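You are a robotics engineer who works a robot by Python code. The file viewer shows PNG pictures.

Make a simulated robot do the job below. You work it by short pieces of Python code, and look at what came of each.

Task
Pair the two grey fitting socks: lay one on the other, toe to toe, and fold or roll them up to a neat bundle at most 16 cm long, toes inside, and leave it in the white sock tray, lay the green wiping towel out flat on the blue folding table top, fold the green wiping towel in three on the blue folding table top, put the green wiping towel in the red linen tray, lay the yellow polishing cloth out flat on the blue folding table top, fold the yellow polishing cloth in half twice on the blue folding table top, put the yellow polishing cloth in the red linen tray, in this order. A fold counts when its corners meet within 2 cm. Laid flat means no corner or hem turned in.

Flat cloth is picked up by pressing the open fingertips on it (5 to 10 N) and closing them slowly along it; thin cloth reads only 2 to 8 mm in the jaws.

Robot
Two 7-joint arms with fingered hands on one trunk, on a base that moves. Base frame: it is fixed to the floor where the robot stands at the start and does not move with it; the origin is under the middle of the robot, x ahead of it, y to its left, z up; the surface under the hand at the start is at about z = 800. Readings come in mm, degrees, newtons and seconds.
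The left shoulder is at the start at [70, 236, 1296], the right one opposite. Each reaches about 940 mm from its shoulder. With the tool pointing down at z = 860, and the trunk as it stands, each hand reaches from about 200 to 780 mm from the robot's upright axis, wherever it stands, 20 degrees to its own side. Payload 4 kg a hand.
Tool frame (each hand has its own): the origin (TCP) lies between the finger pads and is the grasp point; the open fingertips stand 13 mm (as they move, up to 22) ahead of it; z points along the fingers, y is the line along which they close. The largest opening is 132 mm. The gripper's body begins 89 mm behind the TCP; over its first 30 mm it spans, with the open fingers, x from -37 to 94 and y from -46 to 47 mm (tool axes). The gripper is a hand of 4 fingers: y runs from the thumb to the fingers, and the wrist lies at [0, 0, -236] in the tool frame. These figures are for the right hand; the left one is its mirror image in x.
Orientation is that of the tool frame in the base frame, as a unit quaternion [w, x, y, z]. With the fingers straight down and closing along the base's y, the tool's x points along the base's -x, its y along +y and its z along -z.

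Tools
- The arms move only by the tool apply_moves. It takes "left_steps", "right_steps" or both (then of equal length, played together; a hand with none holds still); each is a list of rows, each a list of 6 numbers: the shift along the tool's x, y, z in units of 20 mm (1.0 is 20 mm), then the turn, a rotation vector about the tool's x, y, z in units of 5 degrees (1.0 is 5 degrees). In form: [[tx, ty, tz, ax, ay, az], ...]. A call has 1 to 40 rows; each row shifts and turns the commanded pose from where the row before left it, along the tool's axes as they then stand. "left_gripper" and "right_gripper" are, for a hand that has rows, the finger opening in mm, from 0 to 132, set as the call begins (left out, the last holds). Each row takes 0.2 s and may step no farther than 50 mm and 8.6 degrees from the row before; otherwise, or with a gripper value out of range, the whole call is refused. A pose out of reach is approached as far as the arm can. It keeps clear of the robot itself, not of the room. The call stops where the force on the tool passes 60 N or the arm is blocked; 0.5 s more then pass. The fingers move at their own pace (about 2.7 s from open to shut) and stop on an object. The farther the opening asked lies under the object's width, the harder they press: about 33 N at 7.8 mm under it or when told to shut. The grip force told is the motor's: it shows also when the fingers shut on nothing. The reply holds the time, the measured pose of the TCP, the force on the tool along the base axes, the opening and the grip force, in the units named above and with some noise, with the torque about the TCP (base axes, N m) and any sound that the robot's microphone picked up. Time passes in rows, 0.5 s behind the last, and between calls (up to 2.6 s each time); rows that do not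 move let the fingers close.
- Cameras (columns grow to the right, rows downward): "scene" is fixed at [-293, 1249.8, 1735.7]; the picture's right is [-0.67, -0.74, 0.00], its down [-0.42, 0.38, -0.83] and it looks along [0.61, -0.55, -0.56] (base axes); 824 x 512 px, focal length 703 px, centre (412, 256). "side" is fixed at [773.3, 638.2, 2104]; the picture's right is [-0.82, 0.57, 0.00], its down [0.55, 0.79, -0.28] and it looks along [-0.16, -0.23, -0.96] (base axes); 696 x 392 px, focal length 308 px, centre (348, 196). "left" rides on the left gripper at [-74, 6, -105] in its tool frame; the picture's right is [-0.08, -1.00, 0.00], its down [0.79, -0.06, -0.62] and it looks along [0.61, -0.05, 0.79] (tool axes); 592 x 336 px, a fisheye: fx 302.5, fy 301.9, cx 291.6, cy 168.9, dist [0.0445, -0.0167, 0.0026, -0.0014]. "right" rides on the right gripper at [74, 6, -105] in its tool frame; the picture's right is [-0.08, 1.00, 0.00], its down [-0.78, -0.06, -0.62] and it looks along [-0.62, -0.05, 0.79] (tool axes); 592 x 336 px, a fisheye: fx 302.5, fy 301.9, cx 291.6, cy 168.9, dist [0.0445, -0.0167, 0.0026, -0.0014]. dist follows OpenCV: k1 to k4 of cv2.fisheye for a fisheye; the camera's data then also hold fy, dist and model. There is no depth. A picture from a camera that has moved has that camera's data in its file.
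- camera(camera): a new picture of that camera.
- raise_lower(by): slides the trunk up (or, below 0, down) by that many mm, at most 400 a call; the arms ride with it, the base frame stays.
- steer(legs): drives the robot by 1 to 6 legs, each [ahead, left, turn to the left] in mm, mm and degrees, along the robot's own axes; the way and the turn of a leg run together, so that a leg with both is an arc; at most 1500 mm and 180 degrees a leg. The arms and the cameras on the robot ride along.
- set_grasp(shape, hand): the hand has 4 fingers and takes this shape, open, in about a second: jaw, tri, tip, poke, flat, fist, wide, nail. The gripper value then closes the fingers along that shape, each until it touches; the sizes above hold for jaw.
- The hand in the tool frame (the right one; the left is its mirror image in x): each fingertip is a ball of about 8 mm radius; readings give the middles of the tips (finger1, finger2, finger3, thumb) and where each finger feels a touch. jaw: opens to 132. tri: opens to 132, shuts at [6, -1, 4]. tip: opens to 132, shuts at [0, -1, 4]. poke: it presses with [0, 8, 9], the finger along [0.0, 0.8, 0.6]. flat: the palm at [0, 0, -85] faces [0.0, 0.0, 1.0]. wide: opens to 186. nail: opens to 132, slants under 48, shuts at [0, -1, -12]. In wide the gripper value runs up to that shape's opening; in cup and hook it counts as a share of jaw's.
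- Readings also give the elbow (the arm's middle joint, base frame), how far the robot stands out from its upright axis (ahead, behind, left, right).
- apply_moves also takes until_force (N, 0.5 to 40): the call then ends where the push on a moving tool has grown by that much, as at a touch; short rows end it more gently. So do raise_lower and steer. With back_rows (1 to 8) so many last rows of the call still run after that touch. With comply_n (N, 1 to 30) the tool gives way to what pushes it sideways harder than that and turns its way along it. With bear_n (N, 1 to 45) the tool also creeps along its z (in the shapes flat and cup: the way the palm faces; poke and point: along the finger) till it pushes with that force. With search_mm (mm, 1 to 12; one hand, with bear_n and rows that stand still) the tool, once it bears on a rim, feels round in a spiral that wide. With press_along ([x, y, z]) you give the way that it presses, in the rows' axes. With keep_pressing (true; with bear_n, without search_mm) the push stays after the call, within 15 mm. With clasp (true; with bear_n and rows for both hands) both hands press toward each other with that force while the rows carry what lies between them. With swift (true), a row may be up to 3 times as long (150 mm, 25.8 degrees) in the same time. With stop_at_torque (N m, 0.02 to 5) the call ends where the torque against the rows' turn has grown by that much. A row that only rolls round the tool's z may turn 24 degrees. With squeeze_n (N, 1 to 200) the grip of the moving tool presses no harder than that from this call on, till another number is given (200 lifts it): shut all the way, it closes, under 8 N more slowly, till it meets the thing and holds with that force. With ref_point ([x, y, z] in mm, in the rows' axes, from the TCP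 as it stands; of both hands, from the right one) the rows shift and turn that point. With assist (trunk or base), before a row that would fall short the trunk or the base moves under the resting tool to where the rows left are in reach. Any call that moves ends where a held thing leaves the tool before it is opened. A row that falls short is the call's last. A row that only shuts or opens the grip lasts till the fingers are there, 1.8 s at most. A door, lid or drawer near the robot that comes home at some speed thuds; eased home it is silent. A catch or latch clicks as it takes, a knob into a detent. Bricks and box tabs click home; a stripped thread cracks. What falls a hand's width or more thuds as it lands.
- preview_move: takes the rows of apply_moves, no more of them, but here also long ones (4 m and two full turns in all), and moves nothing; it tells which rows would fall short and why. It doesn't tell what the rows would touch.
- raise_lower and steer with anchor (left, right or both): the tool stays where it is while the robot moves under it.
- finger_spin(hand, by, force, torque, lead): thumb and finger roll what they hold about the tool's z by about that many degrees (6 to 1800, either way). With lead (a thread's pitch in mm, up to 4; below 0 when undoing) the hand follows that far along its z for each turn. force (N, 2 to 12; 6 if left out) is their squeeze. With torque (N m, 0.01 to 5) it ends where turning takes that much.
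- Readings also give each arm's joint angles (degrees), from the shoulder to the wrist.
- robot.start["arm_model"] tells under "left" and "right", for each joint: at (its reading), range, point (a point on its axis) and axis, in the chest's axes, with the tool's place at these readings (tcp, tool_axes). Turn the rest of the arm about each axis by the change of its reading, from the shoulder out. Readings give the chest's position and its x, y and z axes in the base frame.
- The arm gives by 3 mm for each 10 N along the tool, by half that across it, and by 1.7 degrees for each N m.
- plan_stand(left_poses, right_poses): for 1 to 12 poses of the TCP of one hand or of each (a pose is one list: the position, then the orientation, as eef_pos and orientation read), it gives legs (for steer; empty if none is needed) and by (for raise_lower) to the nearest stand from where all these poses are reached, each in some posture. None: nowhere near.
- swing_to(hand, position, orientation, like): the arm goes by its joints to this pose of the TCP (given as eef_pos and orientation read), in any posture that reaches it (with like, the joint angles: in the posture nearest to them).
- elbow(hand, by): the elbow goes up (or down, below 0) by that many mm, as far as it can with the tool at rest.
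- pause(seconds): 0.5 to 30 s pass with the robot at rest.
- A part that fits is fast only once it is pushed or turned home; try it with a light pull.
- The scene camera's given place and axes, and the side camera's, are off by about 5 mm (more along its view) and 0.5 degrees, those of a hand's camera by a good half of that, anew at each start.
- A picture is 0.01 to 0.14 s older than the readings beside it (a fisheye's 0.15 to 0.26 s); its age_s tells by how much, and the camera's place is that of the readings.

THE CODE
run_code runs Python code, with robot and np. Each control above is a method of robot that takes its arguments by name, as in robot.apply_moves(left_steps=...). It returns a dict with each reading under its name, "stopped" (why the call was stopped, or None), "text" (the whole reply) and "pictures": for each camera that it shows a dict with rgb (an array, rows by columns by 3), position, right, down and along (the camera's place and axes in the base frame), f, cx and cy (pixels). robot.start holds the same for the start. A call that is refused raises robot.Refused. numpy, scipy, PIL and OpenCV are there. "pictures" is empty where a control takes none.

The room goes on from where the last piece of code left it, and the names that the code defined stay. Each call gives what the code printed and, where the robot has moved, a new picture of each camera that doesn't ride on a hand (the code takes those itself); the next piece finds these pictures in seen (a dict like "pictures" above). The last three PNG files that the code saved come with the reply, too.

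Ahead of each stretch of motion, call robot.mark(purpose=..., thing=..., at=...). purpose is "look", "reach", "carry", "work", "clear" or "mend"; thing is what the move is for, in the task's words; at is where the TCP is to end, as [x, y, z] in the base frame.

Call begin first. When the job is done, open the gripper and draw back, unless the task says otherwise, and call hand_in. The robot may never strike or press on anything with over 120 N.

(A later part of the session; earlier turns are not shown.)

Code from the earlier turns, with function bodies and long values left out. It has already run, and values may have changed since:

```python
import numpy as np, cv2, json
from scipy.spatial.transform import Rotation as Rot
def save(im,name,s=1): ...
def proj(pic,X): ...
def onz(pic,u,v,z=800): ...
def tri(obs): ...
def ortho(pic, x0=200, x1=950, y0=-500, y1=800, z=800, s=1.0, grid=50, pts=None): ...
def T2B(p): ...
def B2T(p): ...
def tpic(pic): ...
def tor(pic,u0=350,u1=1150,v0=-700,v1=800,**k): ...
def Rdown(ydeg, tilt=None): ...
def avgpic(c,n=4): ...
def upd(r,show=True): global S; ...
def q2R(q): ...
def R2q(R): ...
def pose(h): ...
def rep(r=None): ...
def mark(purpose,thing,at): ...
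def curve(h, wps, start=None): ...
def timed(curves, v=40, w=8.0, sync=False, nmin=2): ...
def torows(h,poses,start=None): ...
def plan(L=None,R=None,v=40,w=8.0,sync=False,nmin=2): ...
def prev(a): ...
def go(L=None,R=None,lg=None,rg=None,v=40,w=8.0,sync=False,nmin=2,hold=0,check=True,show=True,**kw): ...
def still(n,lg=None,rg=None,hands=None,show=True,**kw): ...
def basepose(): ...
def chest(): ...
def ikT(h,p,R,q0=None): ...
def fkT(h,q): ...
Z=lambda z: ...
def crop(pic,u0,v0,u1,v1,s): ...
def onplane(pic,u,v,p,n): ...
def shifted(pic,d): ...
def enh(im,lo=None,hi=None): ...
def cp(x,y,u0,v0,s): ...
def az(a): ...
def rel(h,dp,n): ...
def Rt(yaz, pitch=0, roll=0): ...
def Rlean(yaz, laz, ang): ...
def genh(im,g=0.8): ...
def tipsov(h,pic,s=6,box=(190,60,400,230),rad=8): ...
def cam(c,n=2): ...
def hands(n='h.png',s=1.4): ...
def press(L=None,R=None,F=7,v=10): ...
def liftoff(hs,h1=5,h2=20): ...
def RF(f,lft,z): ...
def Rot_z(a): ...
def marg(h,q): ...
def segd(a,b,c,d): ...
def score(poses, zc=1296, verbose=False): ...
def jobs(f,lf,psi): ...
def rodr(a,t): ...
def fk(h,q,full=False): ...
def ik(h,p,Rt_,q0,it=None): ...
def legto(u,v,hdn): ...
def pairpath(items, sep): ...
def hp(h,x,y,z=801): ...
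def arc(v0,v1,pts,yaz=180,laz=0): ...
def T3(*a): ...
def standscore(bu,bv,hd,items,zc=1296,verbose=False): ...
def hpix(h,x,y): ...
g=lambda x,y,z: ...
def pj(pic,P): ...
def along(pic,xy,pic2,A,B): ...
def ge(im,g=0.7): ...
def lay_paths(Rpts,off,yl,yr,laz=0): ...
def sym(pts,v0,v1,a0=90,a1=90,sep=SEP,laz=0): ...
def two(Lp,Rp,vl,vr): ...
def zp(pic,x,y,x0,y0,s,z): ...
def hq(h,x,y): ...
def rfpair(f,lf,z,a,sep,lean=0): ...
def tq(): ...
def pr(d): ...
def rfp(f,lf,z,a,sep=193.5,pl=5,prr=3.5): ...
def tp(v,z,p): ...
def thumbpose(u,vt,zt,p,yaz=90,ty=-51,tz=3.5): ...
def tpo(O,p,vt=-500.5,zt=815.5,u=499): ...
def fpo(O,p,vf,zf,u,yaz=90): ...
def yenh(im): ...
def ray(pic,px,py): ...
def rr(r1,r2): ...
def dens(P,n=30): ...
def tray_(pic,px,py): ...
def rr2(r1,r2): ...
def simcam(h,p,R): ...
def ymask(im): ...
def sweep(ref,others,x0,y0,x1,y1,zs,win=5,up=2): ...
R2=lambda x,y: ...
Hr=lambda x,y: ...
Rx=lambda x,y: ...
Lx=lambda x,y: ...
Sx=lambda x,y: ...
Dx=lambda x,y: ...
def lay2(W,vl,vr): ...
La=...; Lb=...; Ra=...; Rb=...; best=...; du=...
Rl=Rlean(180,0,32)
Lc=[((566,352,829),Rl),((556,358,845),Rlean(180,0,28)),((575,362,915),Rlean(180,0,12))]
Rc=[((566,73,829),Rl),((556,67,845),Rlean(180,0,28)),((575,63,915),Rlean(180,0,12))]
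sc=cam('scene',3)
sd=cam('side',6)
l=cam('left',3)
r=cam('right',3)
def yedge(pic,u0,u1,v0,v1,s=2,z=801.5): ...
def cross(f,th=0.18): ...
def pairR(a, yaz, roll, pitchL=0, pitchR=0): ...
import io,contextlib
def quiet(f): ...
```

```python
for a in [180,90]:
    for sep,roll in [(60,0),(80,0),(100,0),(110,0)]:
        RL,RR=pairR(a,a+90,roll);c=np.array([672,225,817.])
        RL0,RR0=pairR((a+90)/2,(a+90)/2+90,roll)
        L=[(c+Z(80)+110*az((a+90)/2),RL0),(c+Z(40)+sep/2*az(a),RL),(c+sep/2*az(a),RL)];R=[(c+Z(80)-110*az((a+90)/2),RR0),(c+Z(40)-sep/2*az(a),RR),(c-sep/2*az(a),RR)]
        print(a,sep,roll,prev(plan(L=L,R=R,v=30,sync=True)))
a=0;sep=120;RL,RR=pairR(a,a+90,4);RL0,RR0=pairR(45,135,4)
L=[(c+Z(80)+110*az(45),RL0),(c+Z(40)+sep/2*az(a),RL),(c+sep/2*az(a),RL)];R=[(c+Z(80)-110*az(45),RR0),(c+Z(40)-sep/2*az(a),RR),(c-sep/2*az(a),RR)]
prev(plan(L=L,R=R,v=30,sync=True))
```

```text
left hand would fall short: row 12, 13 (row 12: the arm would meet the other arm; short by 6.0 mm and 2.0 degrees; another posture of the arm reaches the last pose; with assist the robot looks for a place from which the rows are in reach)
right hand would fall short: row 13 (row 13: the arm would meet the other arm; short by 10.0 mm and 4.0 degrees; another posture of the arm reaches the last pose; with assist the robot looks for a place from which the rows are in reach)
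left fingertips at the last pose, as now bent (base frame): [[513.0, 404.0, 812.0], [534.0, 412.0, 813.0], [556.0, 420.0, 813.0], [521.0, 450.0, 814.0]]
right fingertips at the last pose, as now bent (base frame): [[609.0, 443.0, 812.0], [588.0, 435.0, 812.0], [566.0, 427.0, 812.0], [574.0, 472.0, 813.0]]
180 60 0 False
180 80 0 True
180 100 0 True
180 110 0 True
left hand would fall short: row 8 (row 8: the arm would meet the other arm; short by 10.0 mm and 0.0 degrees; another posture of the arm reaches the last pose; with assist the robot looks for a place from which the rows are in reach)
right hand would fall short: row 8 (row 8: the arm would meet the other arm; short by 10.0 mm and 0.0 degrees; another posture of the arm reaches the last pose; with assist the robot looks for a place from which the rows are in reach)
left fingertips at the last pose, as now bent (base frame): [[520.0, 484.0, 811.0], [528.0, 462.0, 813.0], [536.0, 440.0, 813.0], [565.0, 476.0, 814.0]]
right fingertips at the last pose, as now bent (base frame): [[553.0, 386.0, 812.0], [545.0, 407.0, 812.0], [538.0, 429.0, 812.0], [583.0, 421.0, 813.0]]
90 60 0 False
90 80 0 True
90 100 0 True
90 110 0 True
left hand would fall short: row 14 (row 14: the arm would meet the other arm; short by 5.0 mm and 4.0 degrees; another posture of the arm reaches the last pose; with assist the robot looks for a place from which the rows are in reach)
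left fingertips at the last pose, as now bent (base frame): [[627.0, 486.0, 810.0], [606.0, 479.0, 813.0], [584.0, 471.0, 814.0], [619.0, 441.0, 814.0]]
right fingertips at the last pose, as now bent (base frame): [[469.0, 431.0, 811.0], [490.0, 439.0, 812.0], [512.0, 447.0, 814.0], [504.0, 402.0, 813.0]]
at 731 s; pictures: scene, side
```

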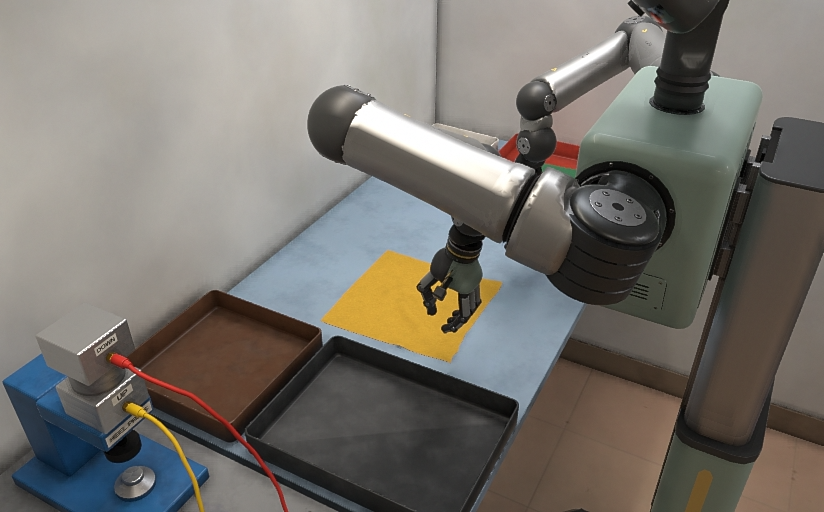

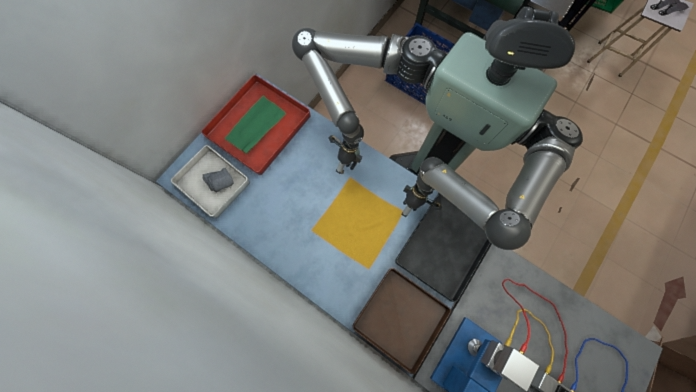

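```python
mark('reach','yellow polishing cloth',[707,227,815])
Rp=Rdown(181)
go(L=[((680,354,880),Rp),((704.5,352,840),Rp),((704.5,352,824),Rp)],R=[((684,95,880),Rp),((710.5,103,840),Rp),((710.5,103,824),Rp)],v=24,lg=34,rg=34,sync=True,show=False)
l,r=hands('h.png');rep()
for nm,pic in [('l',l),('r',r)]:
    E=yedge(pic,500,920,20,440)
    print(nm,[(u,tuple(float(x) for x in 440-np.array(cross(E[int((920-u)*2)]))/2)) for u in (700,712)])
```

```text
left [704.2 350.8 824. ] yaz 181.1 z [ 0. -0. -1.] F [ 0.4 -0.7  0.4] open 33.2 grip 0.1 q [93, 3, -124, 85, -56, 5, -5]
  right [708.7 104.8 823.8] yaz 180.9 z [-0.  0. -1.] F [-0.6  0.5  0.4] open 33.6 grip 0.0 q [84, 42, -109, 96, -67, -7, -39]
l [(700, (371.0, 89.0)), (712, (372.0, 85.0))]
r [(700, (367.5, 82.5)), (712, (369.0, 83.5))]
at 734 s; pictures: scene, side, h.png
```

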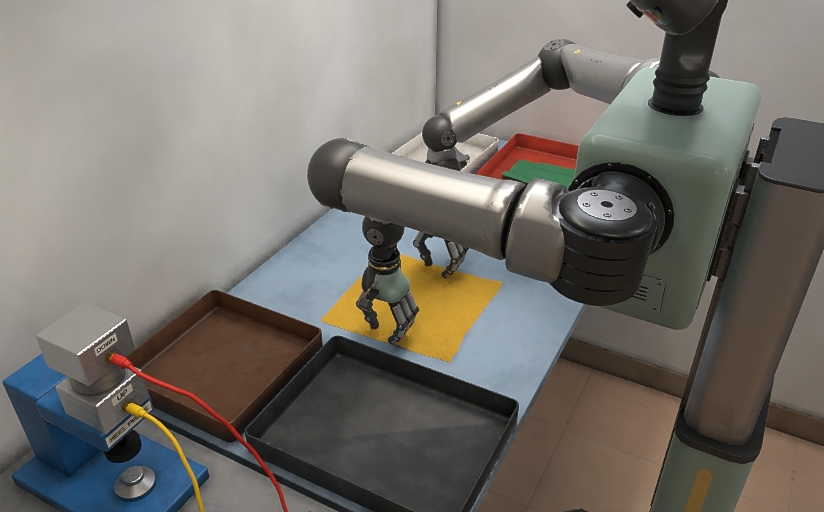

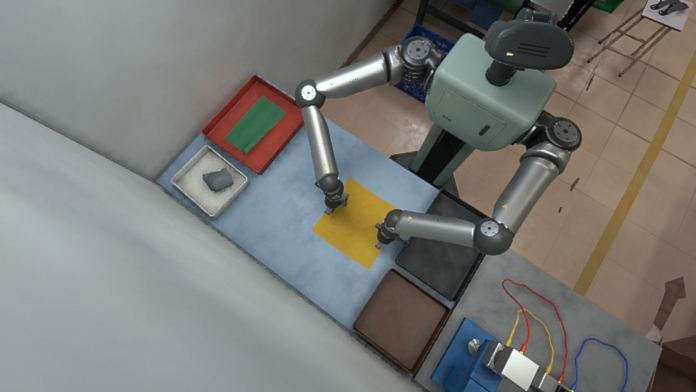

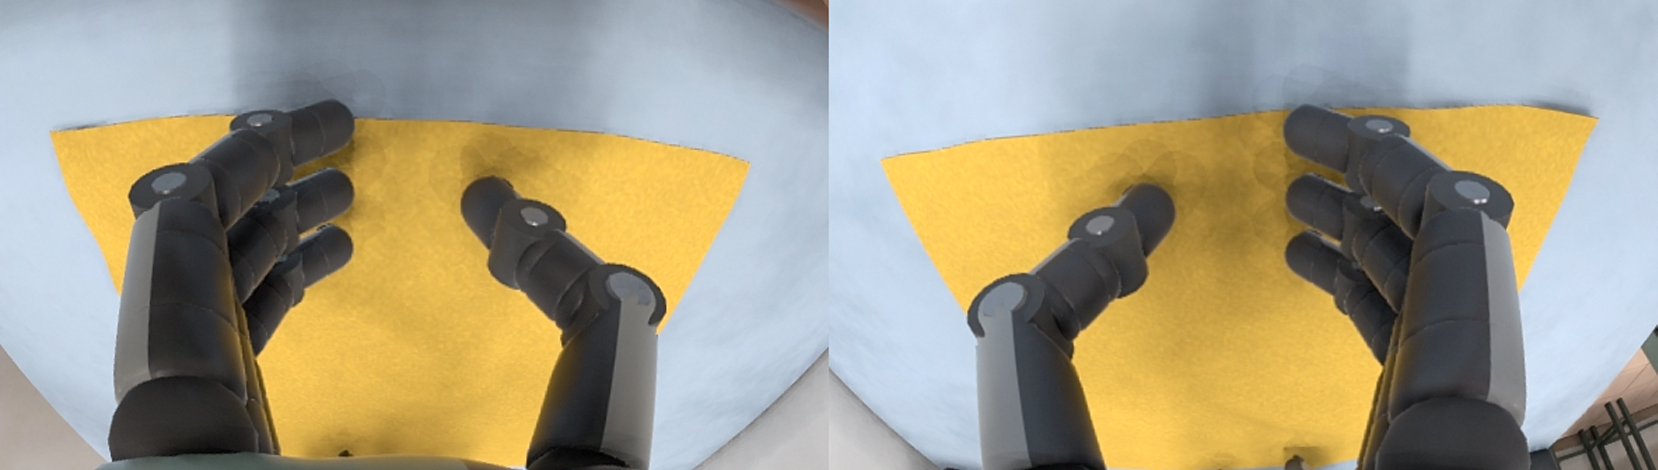

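```python
a,b=hp('l',51,131,801.5),hp('l',749,162,801.5);c,d=hp('r',881,159,801.5),hp('r',1598,119,802.5)
print(a.round(1),b.round(1),(a+b)/2,c.round(1),d.round(1),(c+d)/2)
uL=0.5*((a[0]+b[0])/2+706)-1.5;uR=0.5*((c[0]+d[0])/2+712)-1.5;print(uL,uR)
if abs(uL-704.5)<4 and abs(uR-710.5)<4:
    press(L=((uL,353,816),Rp),R=((uR,101.5,816),Rp),F=6,v=5)
    mark('work','yellow polishing cloth',[707,227,975])
    still(10,lg=0,rg=0,bear_n=6,squeeze_n=7,show=False)
    still(2,lg=0,rg=0,squeeze_n=11,show=False)
    liftoff(['left','right'])
    l,r=hands('h.png')
```

```text
[561.2 364.1 801.5] [846.  376.5 801.5] [703.57586067 370.30507785 801.5       ] [858.3  82.  801.5] [564.7  81.5 802.5] [711.47229984  81.76475717 802.        ]
703.2879303341849 710.2361499176741
t 735.6 stopped: None
   > left_mean force: [-0.32, -0.26, 5.12]
   > left_touch: [[-26.4, 24.3, 15.2], -, -, -]
   > right_mean force: [-0.26, 0.13, 4.78]
   > left joints allow a turn about the tool's z of: [180.0, -190.0]
   > right joints allow a turn about the tool's z of: [220.0, -140.0]
   > stops so far: 1, the hardest at 92 N
  left [705.  353.9 814.5] yaz 181.1 z [ 0. -0. -1.] F [0.6 0.3 7.9] open 34.1 grip 0.0 q [92, 3, -124, 84, -56, 5, -6]
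  right [711.7 102.3 814.1] yaz 181.3 z [ 0.  0. -1.] F [-0.3 -0.3  7.5] open 34.1 grip 0.1 q [83, 42, -109, 94, -66, -7, -40]
left torque in tool axes [-0.09 -0.04 -0.03]
right torque in tool axes [-0.08  0.05  0.01]
t 741.4 stopped: None
   > left joints allow a turn about the tool's z of: [180.0, -190.0]
   > right joints allow a turn about the tool's z of: [210.0, -140.0]
   > stops so far: 1, the hardest at 92 N
  left [704.  353.  838.1] yaz 181.1 z [ 0. -0. -1.] F [-0.  -1.2  0.3] open 0.0 grip 10.9 q [94, 4, -123, 87, -58, 5, -5]
  right [712.1 100.4 837. ] yaz 181.3 z [ 0.  0. -1.] F [-0.2 -0.5  0.2] open 0.0 grip 11.4 q [85, 43, -108, 96, -69, -6, -39]
at 742 s; pictures: scene, side, h.png
```

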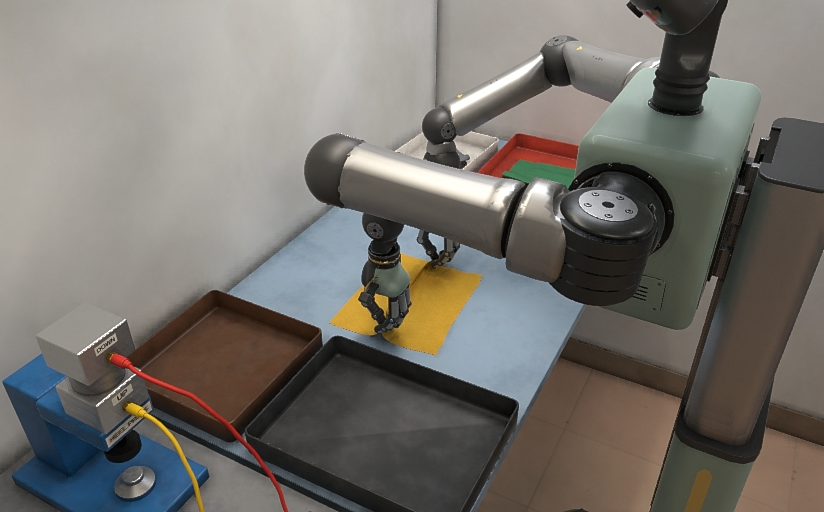

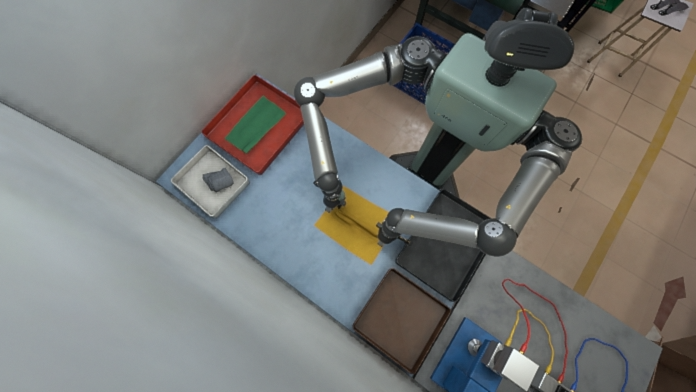

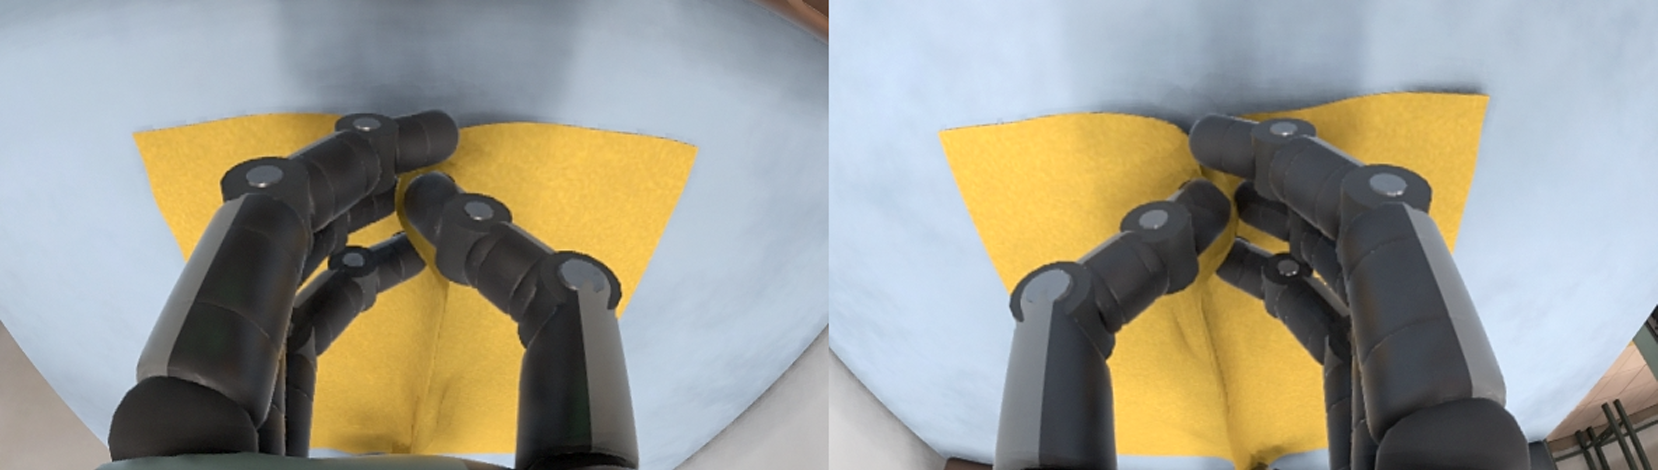

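```python
print([hp(h,x,y,801.5).round(1) for h,x,y in [('l',133,133),('l',698,147),('r',938,131),('r',1488,97)]])
def lay3(W,vl,vr,du=0): return [((u-du/2,vl,z),Rlean(181,0,a)) for u,z,a in W],[((u+du/2,vr,z),Rlean(181,0,a)) for u,z,a in W]
La,Ra=lay3([(712,900,0),(745,960,6),(785,972,10)],352,103,4)
go(L=La,R=Ra,v=18,sync=True,hold=2)
sc=cam('scene',1);l,r=hands('h.png')
save(yenh(crop(sc,310,190,470,350,6)),'a.png',1)
```

```text
[array([590.5, 356.2, 801.5]), array([829.4, 373.6, 801.5]), array([835.8,  77.3, 801.5]), array([615.8,  77.4, 801.5])]
t 747.6 stopped: None
   > left_mean force: [0.35, -0.19, -0.14]
   > right_mean force: [-0.18, -0.18, -0.24]
   > left joints allow a turn about the tool's z of: [180.0, -190.0]
   > right joints allow a turn about the tool's z of: [210.0, -140.0]
   > stops so far: 1, the hardest at 92 N
  left [784.9 352.1 971.5] yaz 180.8 z [ 0.17  0.   -0.99] F [-0.5  0.2  0.8] open 0.0 grip 11.2 q [108, 5, -118, 86, -64, 10, -7]
  right [786.2 103.7 972.8] yaz 180.9 z [ 0.17  0.   -0.98] F [ 0.3  0.2 -0.5] open 0.0 grip 11.2 q [105, 42, -114, 99, -69, 1, -35]
at 748 s; pictures: scene, side, h.png, a.png
```

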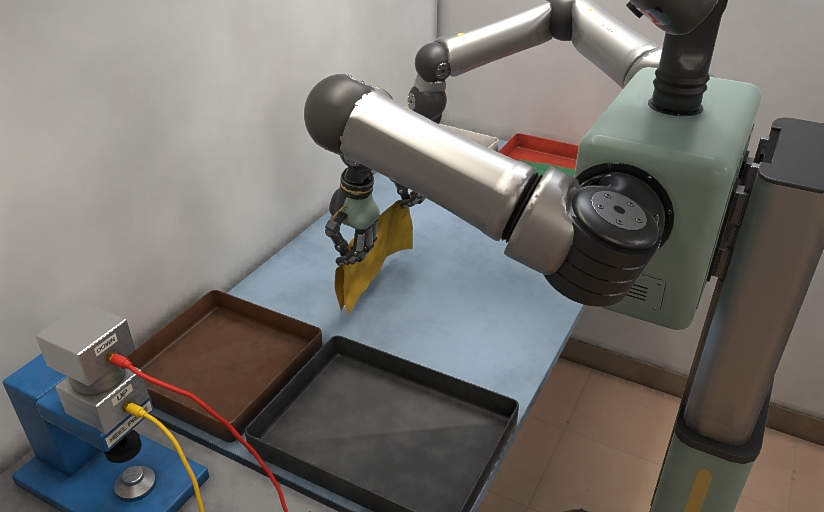

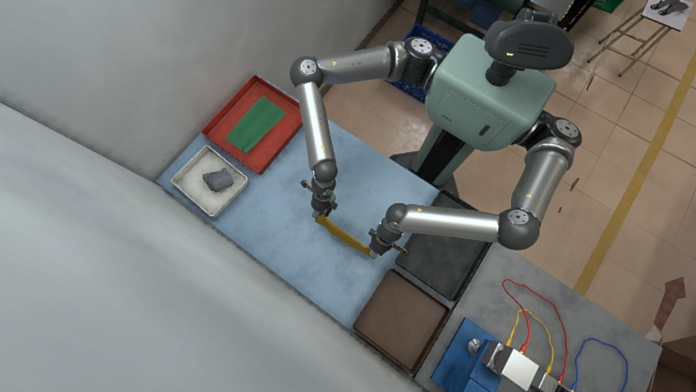

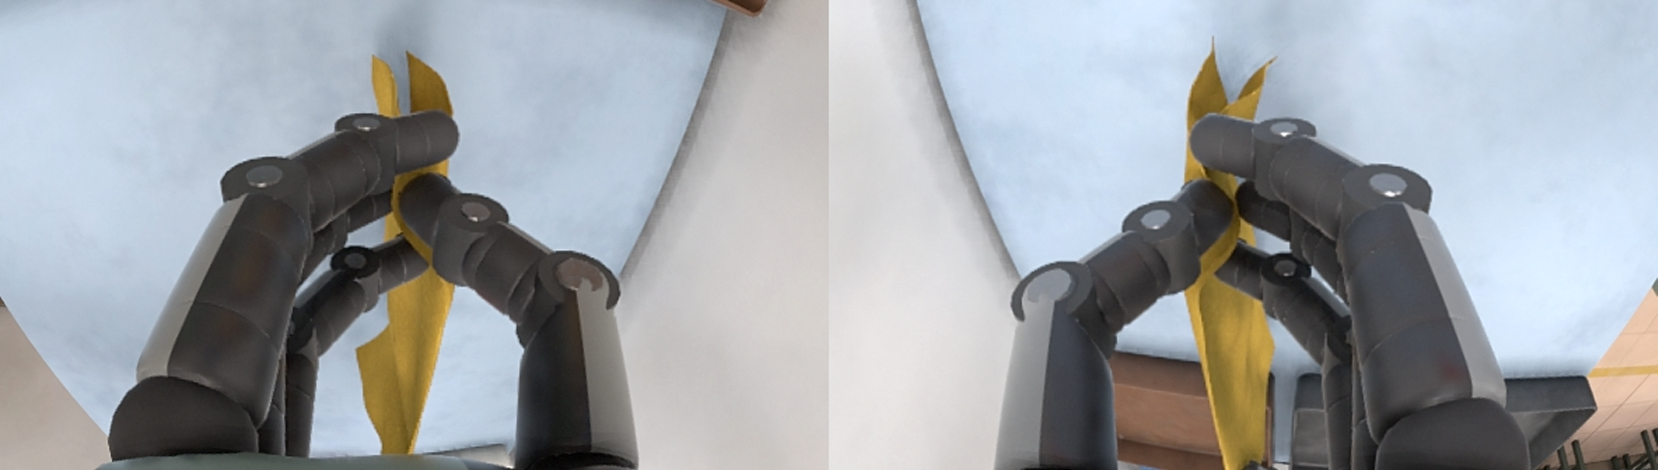

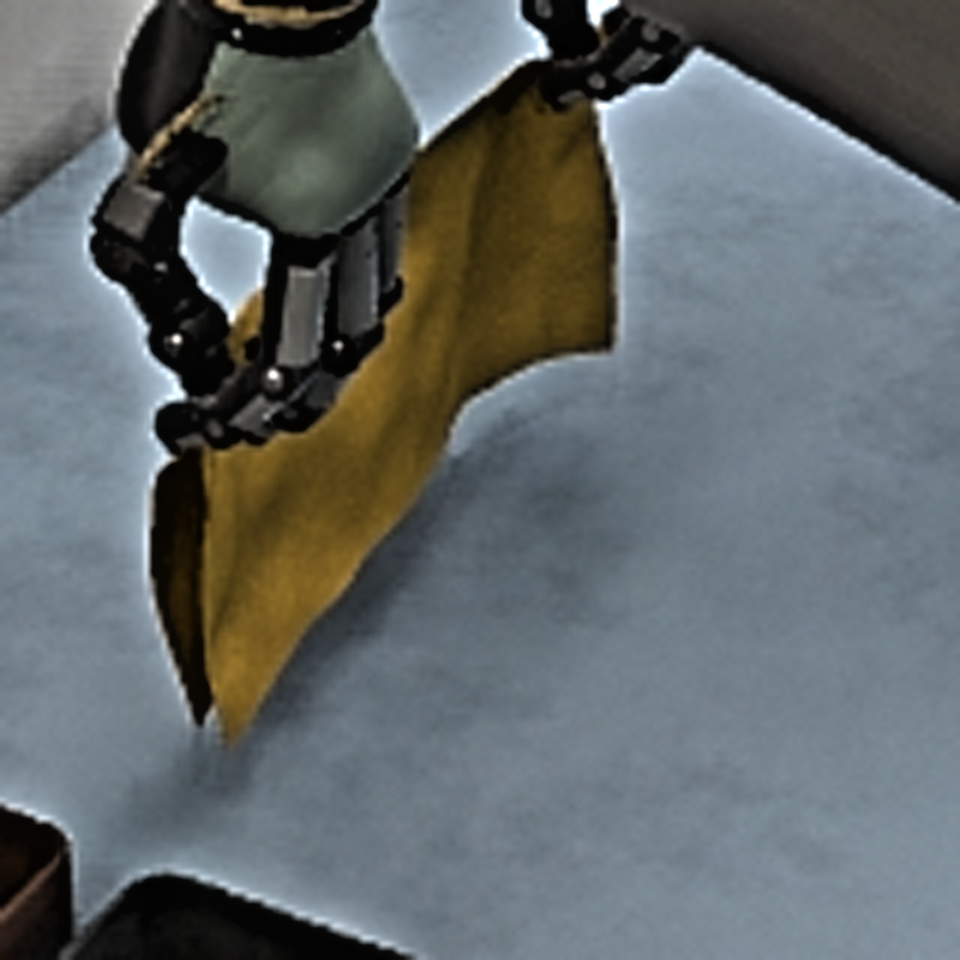

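```python
sc=cam('scene',3);sd=cam('side',4);l=cam('left',2);r=cam('right',2)
save(yenh(crop(sc,325,190,425,325,7.5)),'a.png',1)
save(np.hstack([yenh(crop(l,240,10,340,110,7)),yenh(crop(r,250,10,350,110,7))]),'b.png',1)
save(yenh(crop(sd,300,195,390,270,12)),'c.png',1)
```

```text
at 750 s; pictures: a.png, b.png, c.png
```

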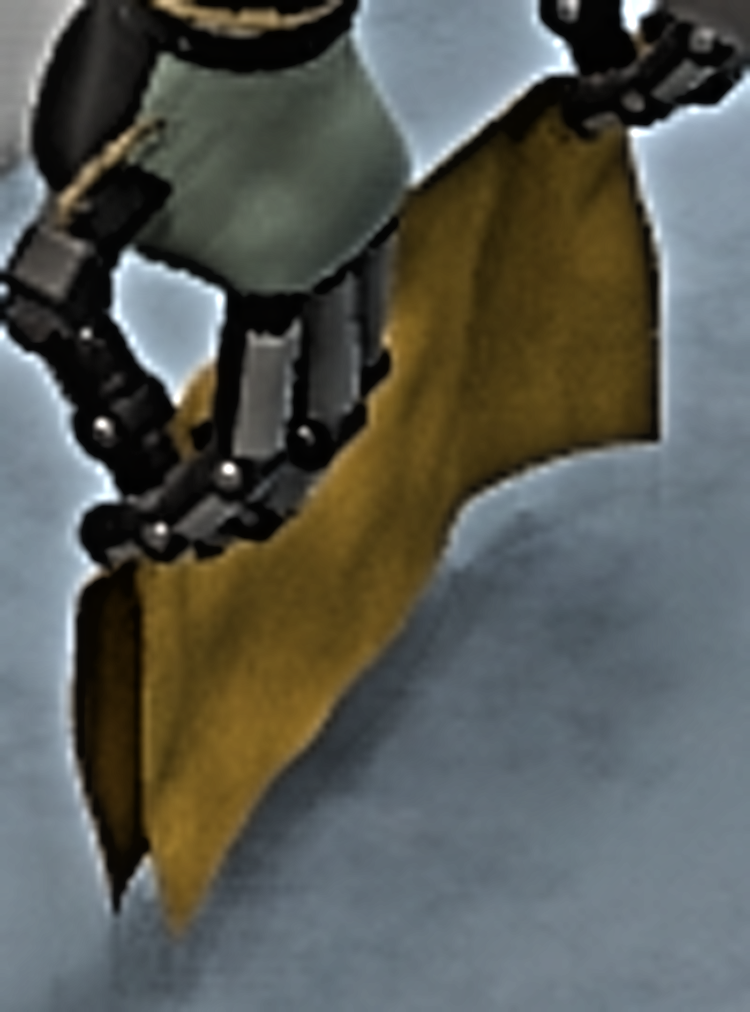

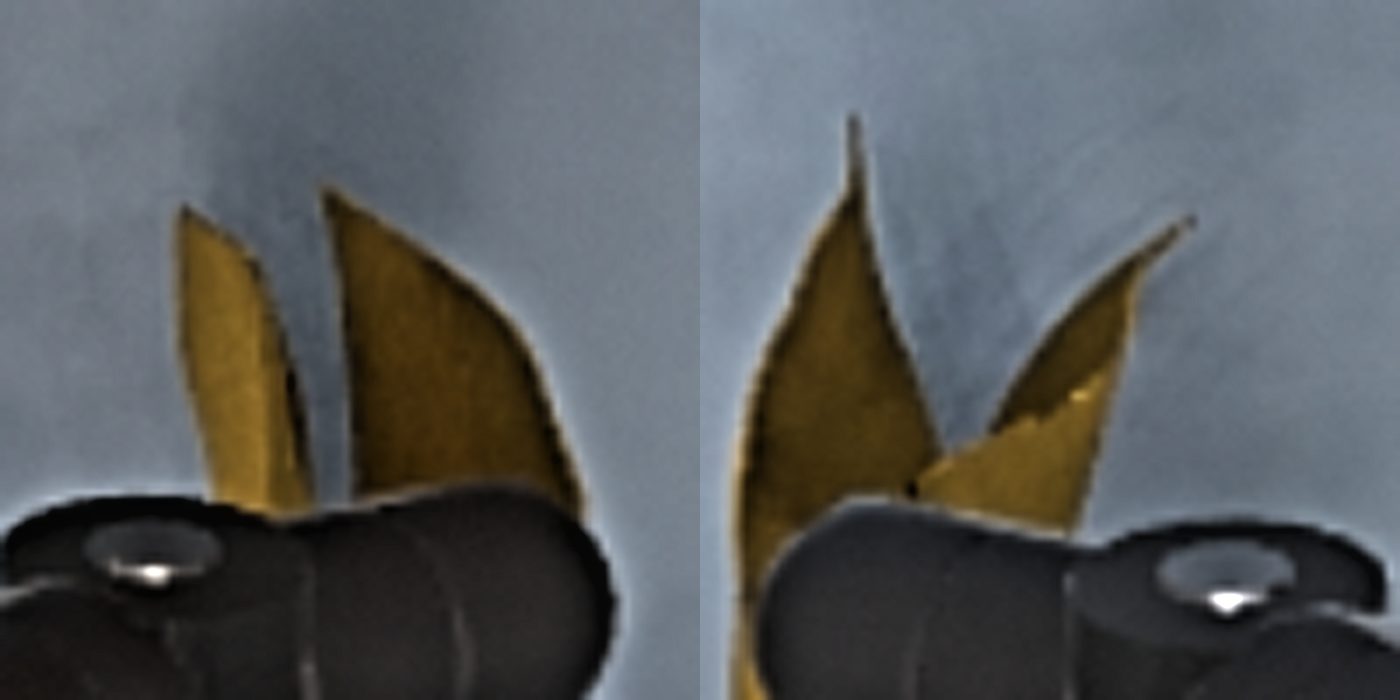

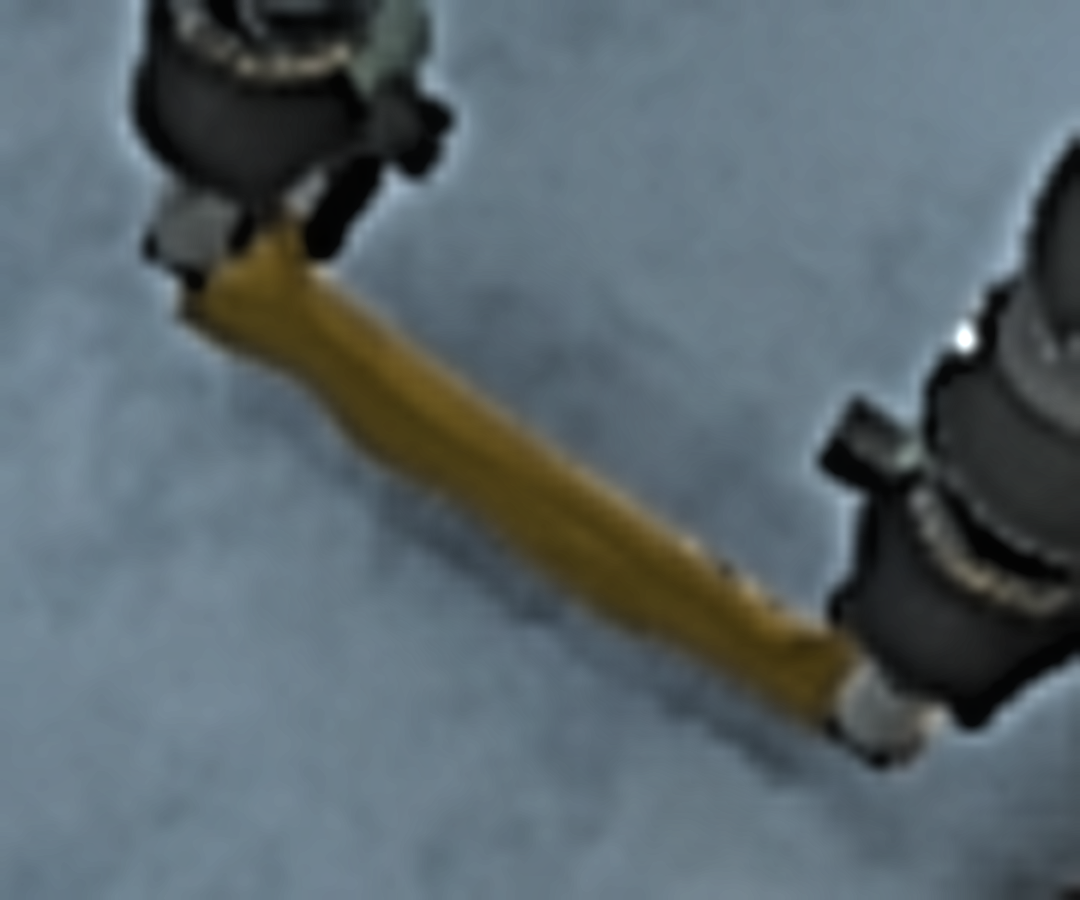

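```python
Sx=lambda x,y:tray_(sc,*cp(x,y,325,190,7.5));Lx=lambda x,y:tray_(l,*cp(x,y,240,10,7));Rx=lambda x,y:tray_(r,*cp(x-700,y,250,10,7));Dx=lambda x,y:tray_(sd,*cp(x,y,300,195,12))
print('left near',rr2(Sx(178,940),Lx(183,205)))
print('left far',rr2(Sx(116,915),Lx(323,183)))
print('right near',rr2(Sx(661,441),Rx(1195,215)))
print('right far',rr2(Dx(180,315),Rx(853,113)))
o,d=Rx(853,113)
for v in (74,78,82,86): print(v,(o+d*(v-o[1])/d[1]).round(1))
```

```text
left near (array([788.8, 362.2, 829.7]), 4.6)
left far (array([804.2, 367.5, 836.7]), 3.6)
right near (array([785.1,  90.5, 834.6]), 5.5)
right far (array([824.2,  79. , 838.2]), 3.5)
74 [820.5  74.  857.8]
78 [825.6  78.  837.7]
82 [830.8  82.  817.6]
86 [835.9  86.  797.6]
at 750 s; pictures: none, as the robot has not moved
```

```python
mark('work','yellow polishing cloth',[618,227,826])
Lb,Rb=lay3([(780,944,12),(716,918,18),(670,872,27),(631,833,32),(622,826,32)],352,103,0)
go(L=Lb,R=Rb,v=14,sync=True)
sc=cam('scene',2);sd=cam('side',3);l,r=hands('h.png')
save(np.hstack([tor(sc,540,800,20,440,s=2),tor(sd,540,800,20,440,s=2)]),'a.png',1)
```

```text
t 753.7 stopped: None
   > left joints allow a turn about the tool's z of: [90.0, -140.0]
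   > right joints allow a turn about the tool's z of: [240.0, -130.0]
   > stops so far: 1, the hardest at 92 N
  left [621.8 351.4 826. ] yaz 181.0 z [ 0.53 -0.   -0.85] F [-0.4 -0.1 -0.2] open 0.0 grip 11.2 q [91, -10, -131, 113, -70, -42, 39]
  right [620.6 102.1 826.5] yaz 181.3 z [ 0.53 -0.01 -0.85] F [-0.4  1.1  0.2] open 0.0 grip 10.8 q [75, 63, -123, 131, -25, -58, -56]
at 754 s; pictures: scene, side, h.png, a.png
```

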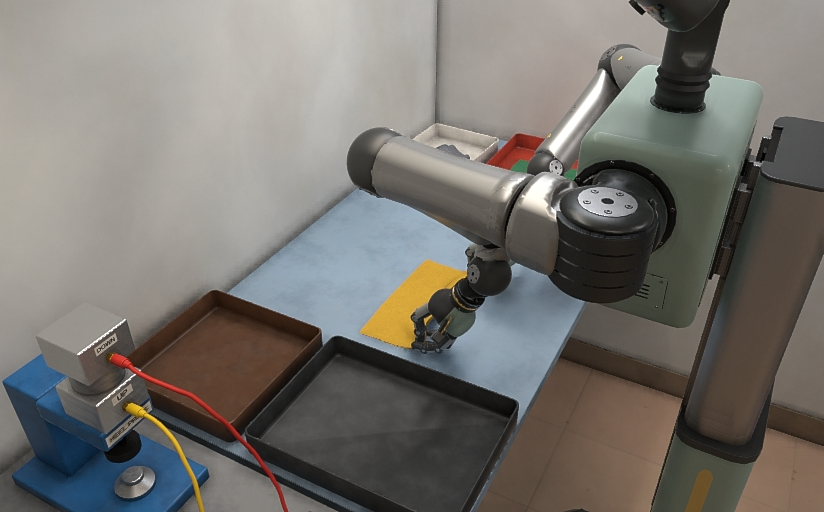

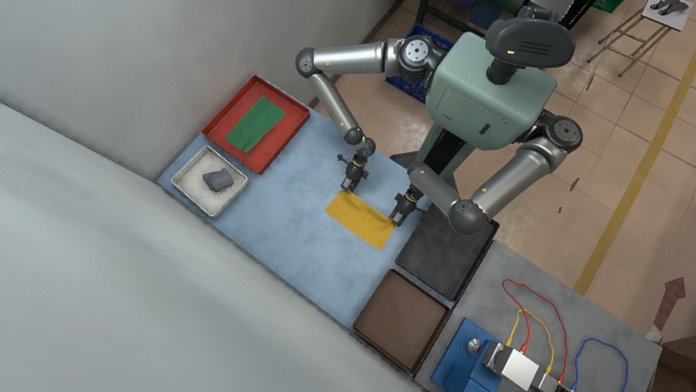

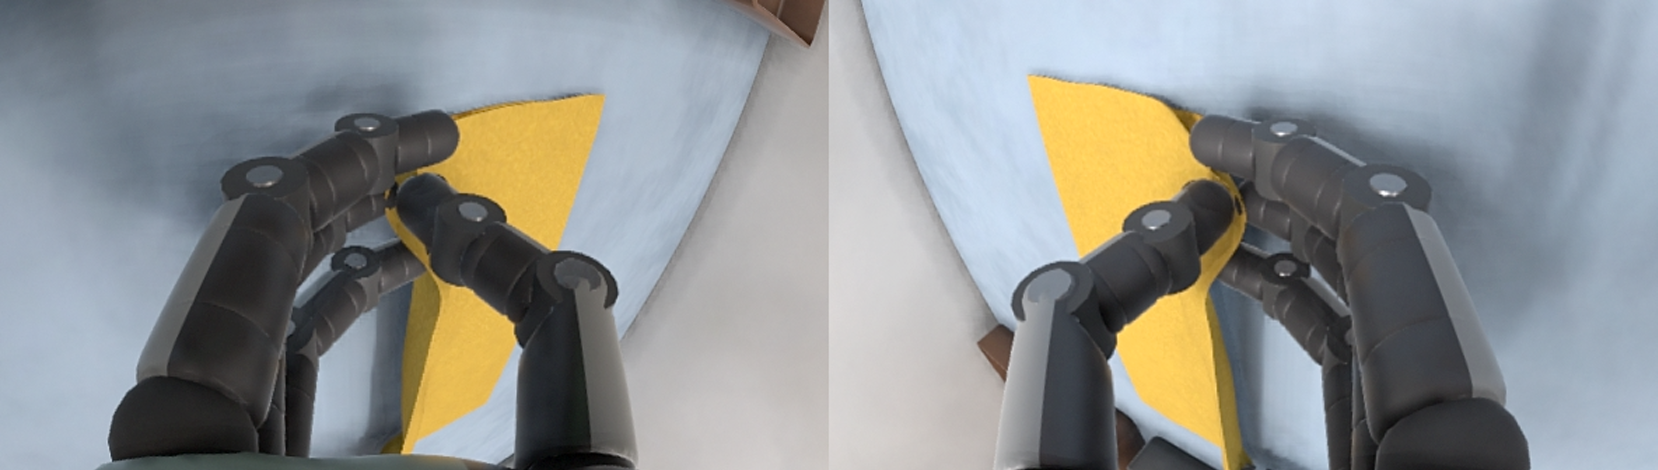

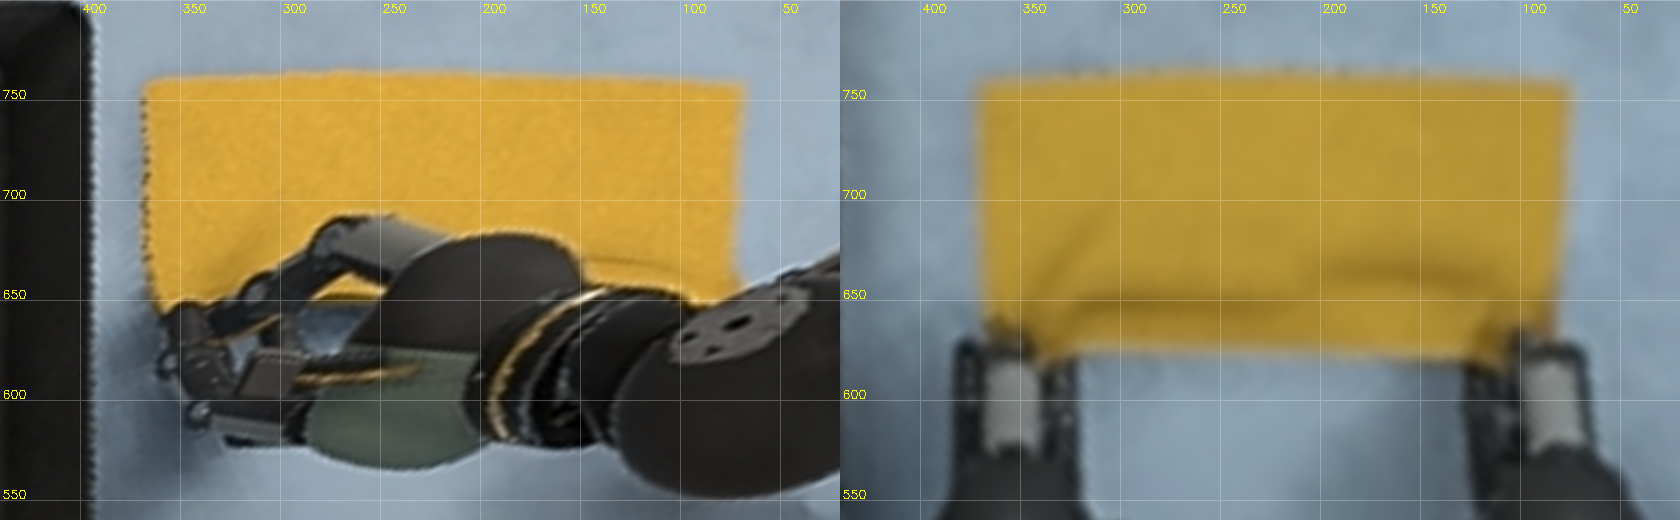

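```python
l=cam('left',6);r=cam('right',6)
def hi(im,sig=8,g=3.0):
    x=im.astype(np.float32);lum=x[...,0]*.3+x[...,1]*.7;d=lum-cv2.GaussianBlur(lum,(0,0),sig)
    return np.clip(x*0.75+g*d[...,None],0,255).astype(np.uint8)
save(np.vstack([hi(crop(l,300,50,450,130,8),14),hi(crop(r,125,40,275,120,8),14)]),'a.png',1)
```

```text
at 754 s; pictures: a.png
```

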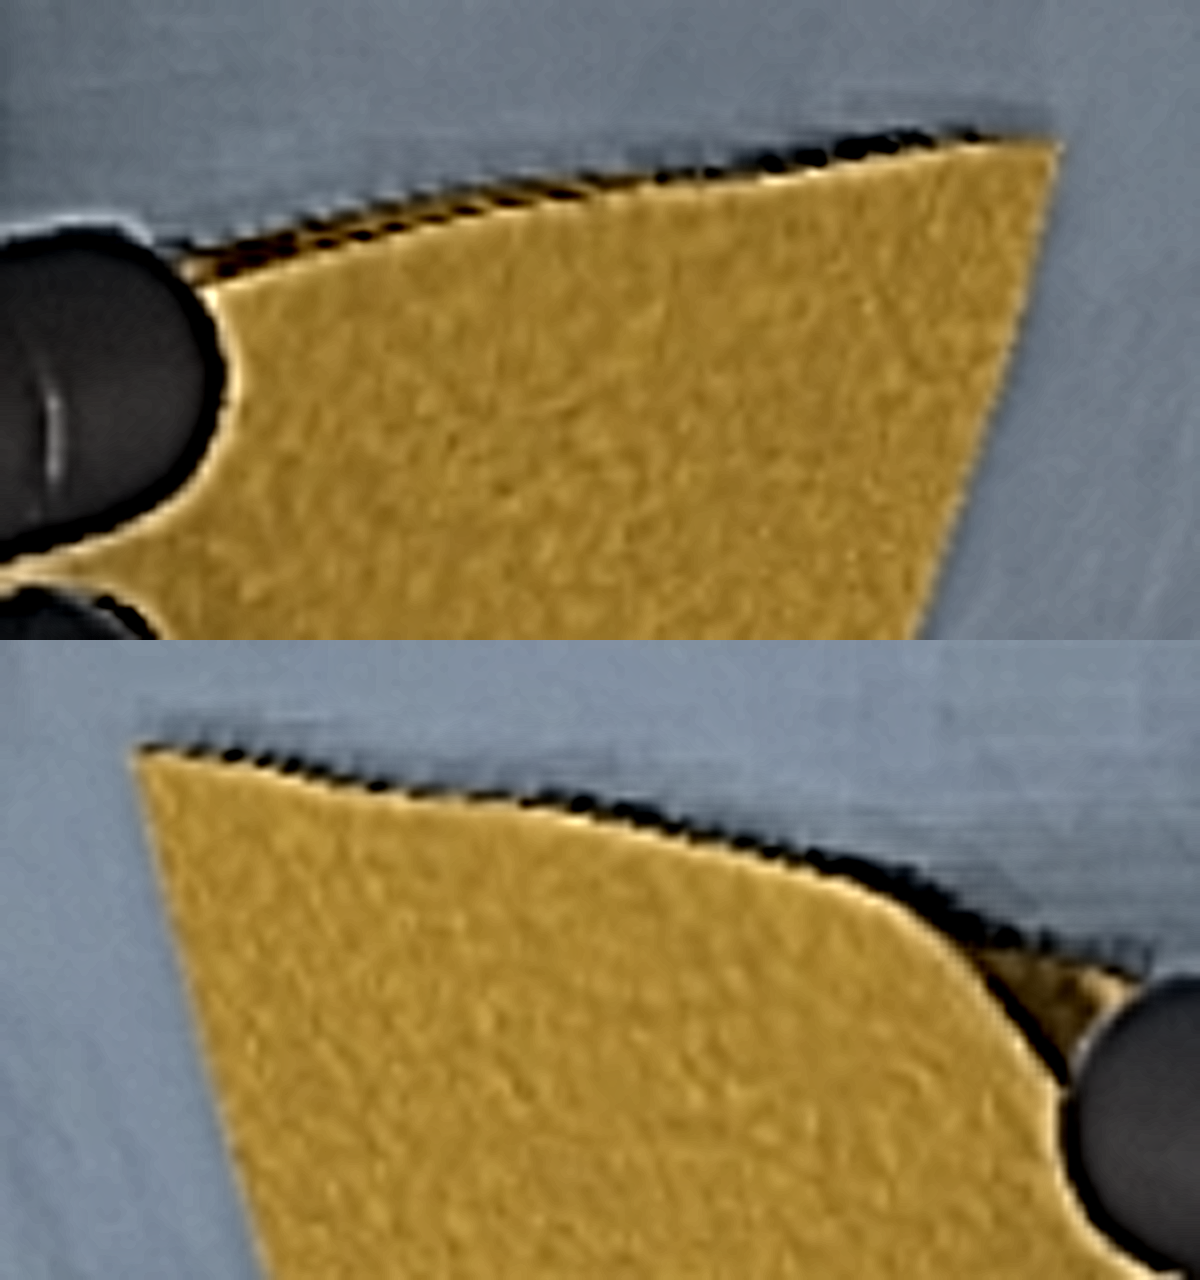

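```python
Rl=Rlean(181,0,32)
go(L=[((616,353,825),Rl)],R=[((614,101,825),Rl)],v=5,show=False)
mark('clear','yellow polishing cloth',[600,227,900])
still(5,lg=22,rg=22,show=False)
Lc=[((594,354,828),Rl),((583,354,845),Rlean(181,0,28)),((585,345,905),Rlean(195,0,12))]
Rc=[((592,100,828),Rl),((581,100,845),Rlean(181,0,28)),((610,95,910),Rlean(195,0,12))]
go(L=Lc,R=Rc,v=16,sync=True)
sc=cam('scene',3);sd=cam('side',4);l,r=hands('h.png')
save(np.hstack([tor(sc,540,800,20,440,s=2),tor(sd,540,800,20,440,s=2)]),'a.png',1)
save(hi(crop(sc,350,245,500,365,8),14,2),'b.png',1)
```

```text
t 758.8 stopped: None
   > left joints allow a turn about the tool's z of: [220.0, -130.0]
   > right joints allow a turn about the tool's z of: [210.0, -130.0]
   > stops so far: 1, the hardest at 92 N
  left [584.3 345.4 905.9] yaz 195.5 z [ 0.21  0.   -0.98] F [0.2 0.2 0.3] open 21.6 grip 0.0 q [99, 3, -114, 120, -70, -14, 41]
  right [609.5  92.8 909.6] yaz 195.5 z [ 0.21  0.   -0.98] F [-0.5 -0.1 -0.5] open 21.7 grip 0.1 q [95, 60, -113, 133, -70, -22, -35]
at 759 s; pictures: scene, side, h.png, a.png, b.png
```

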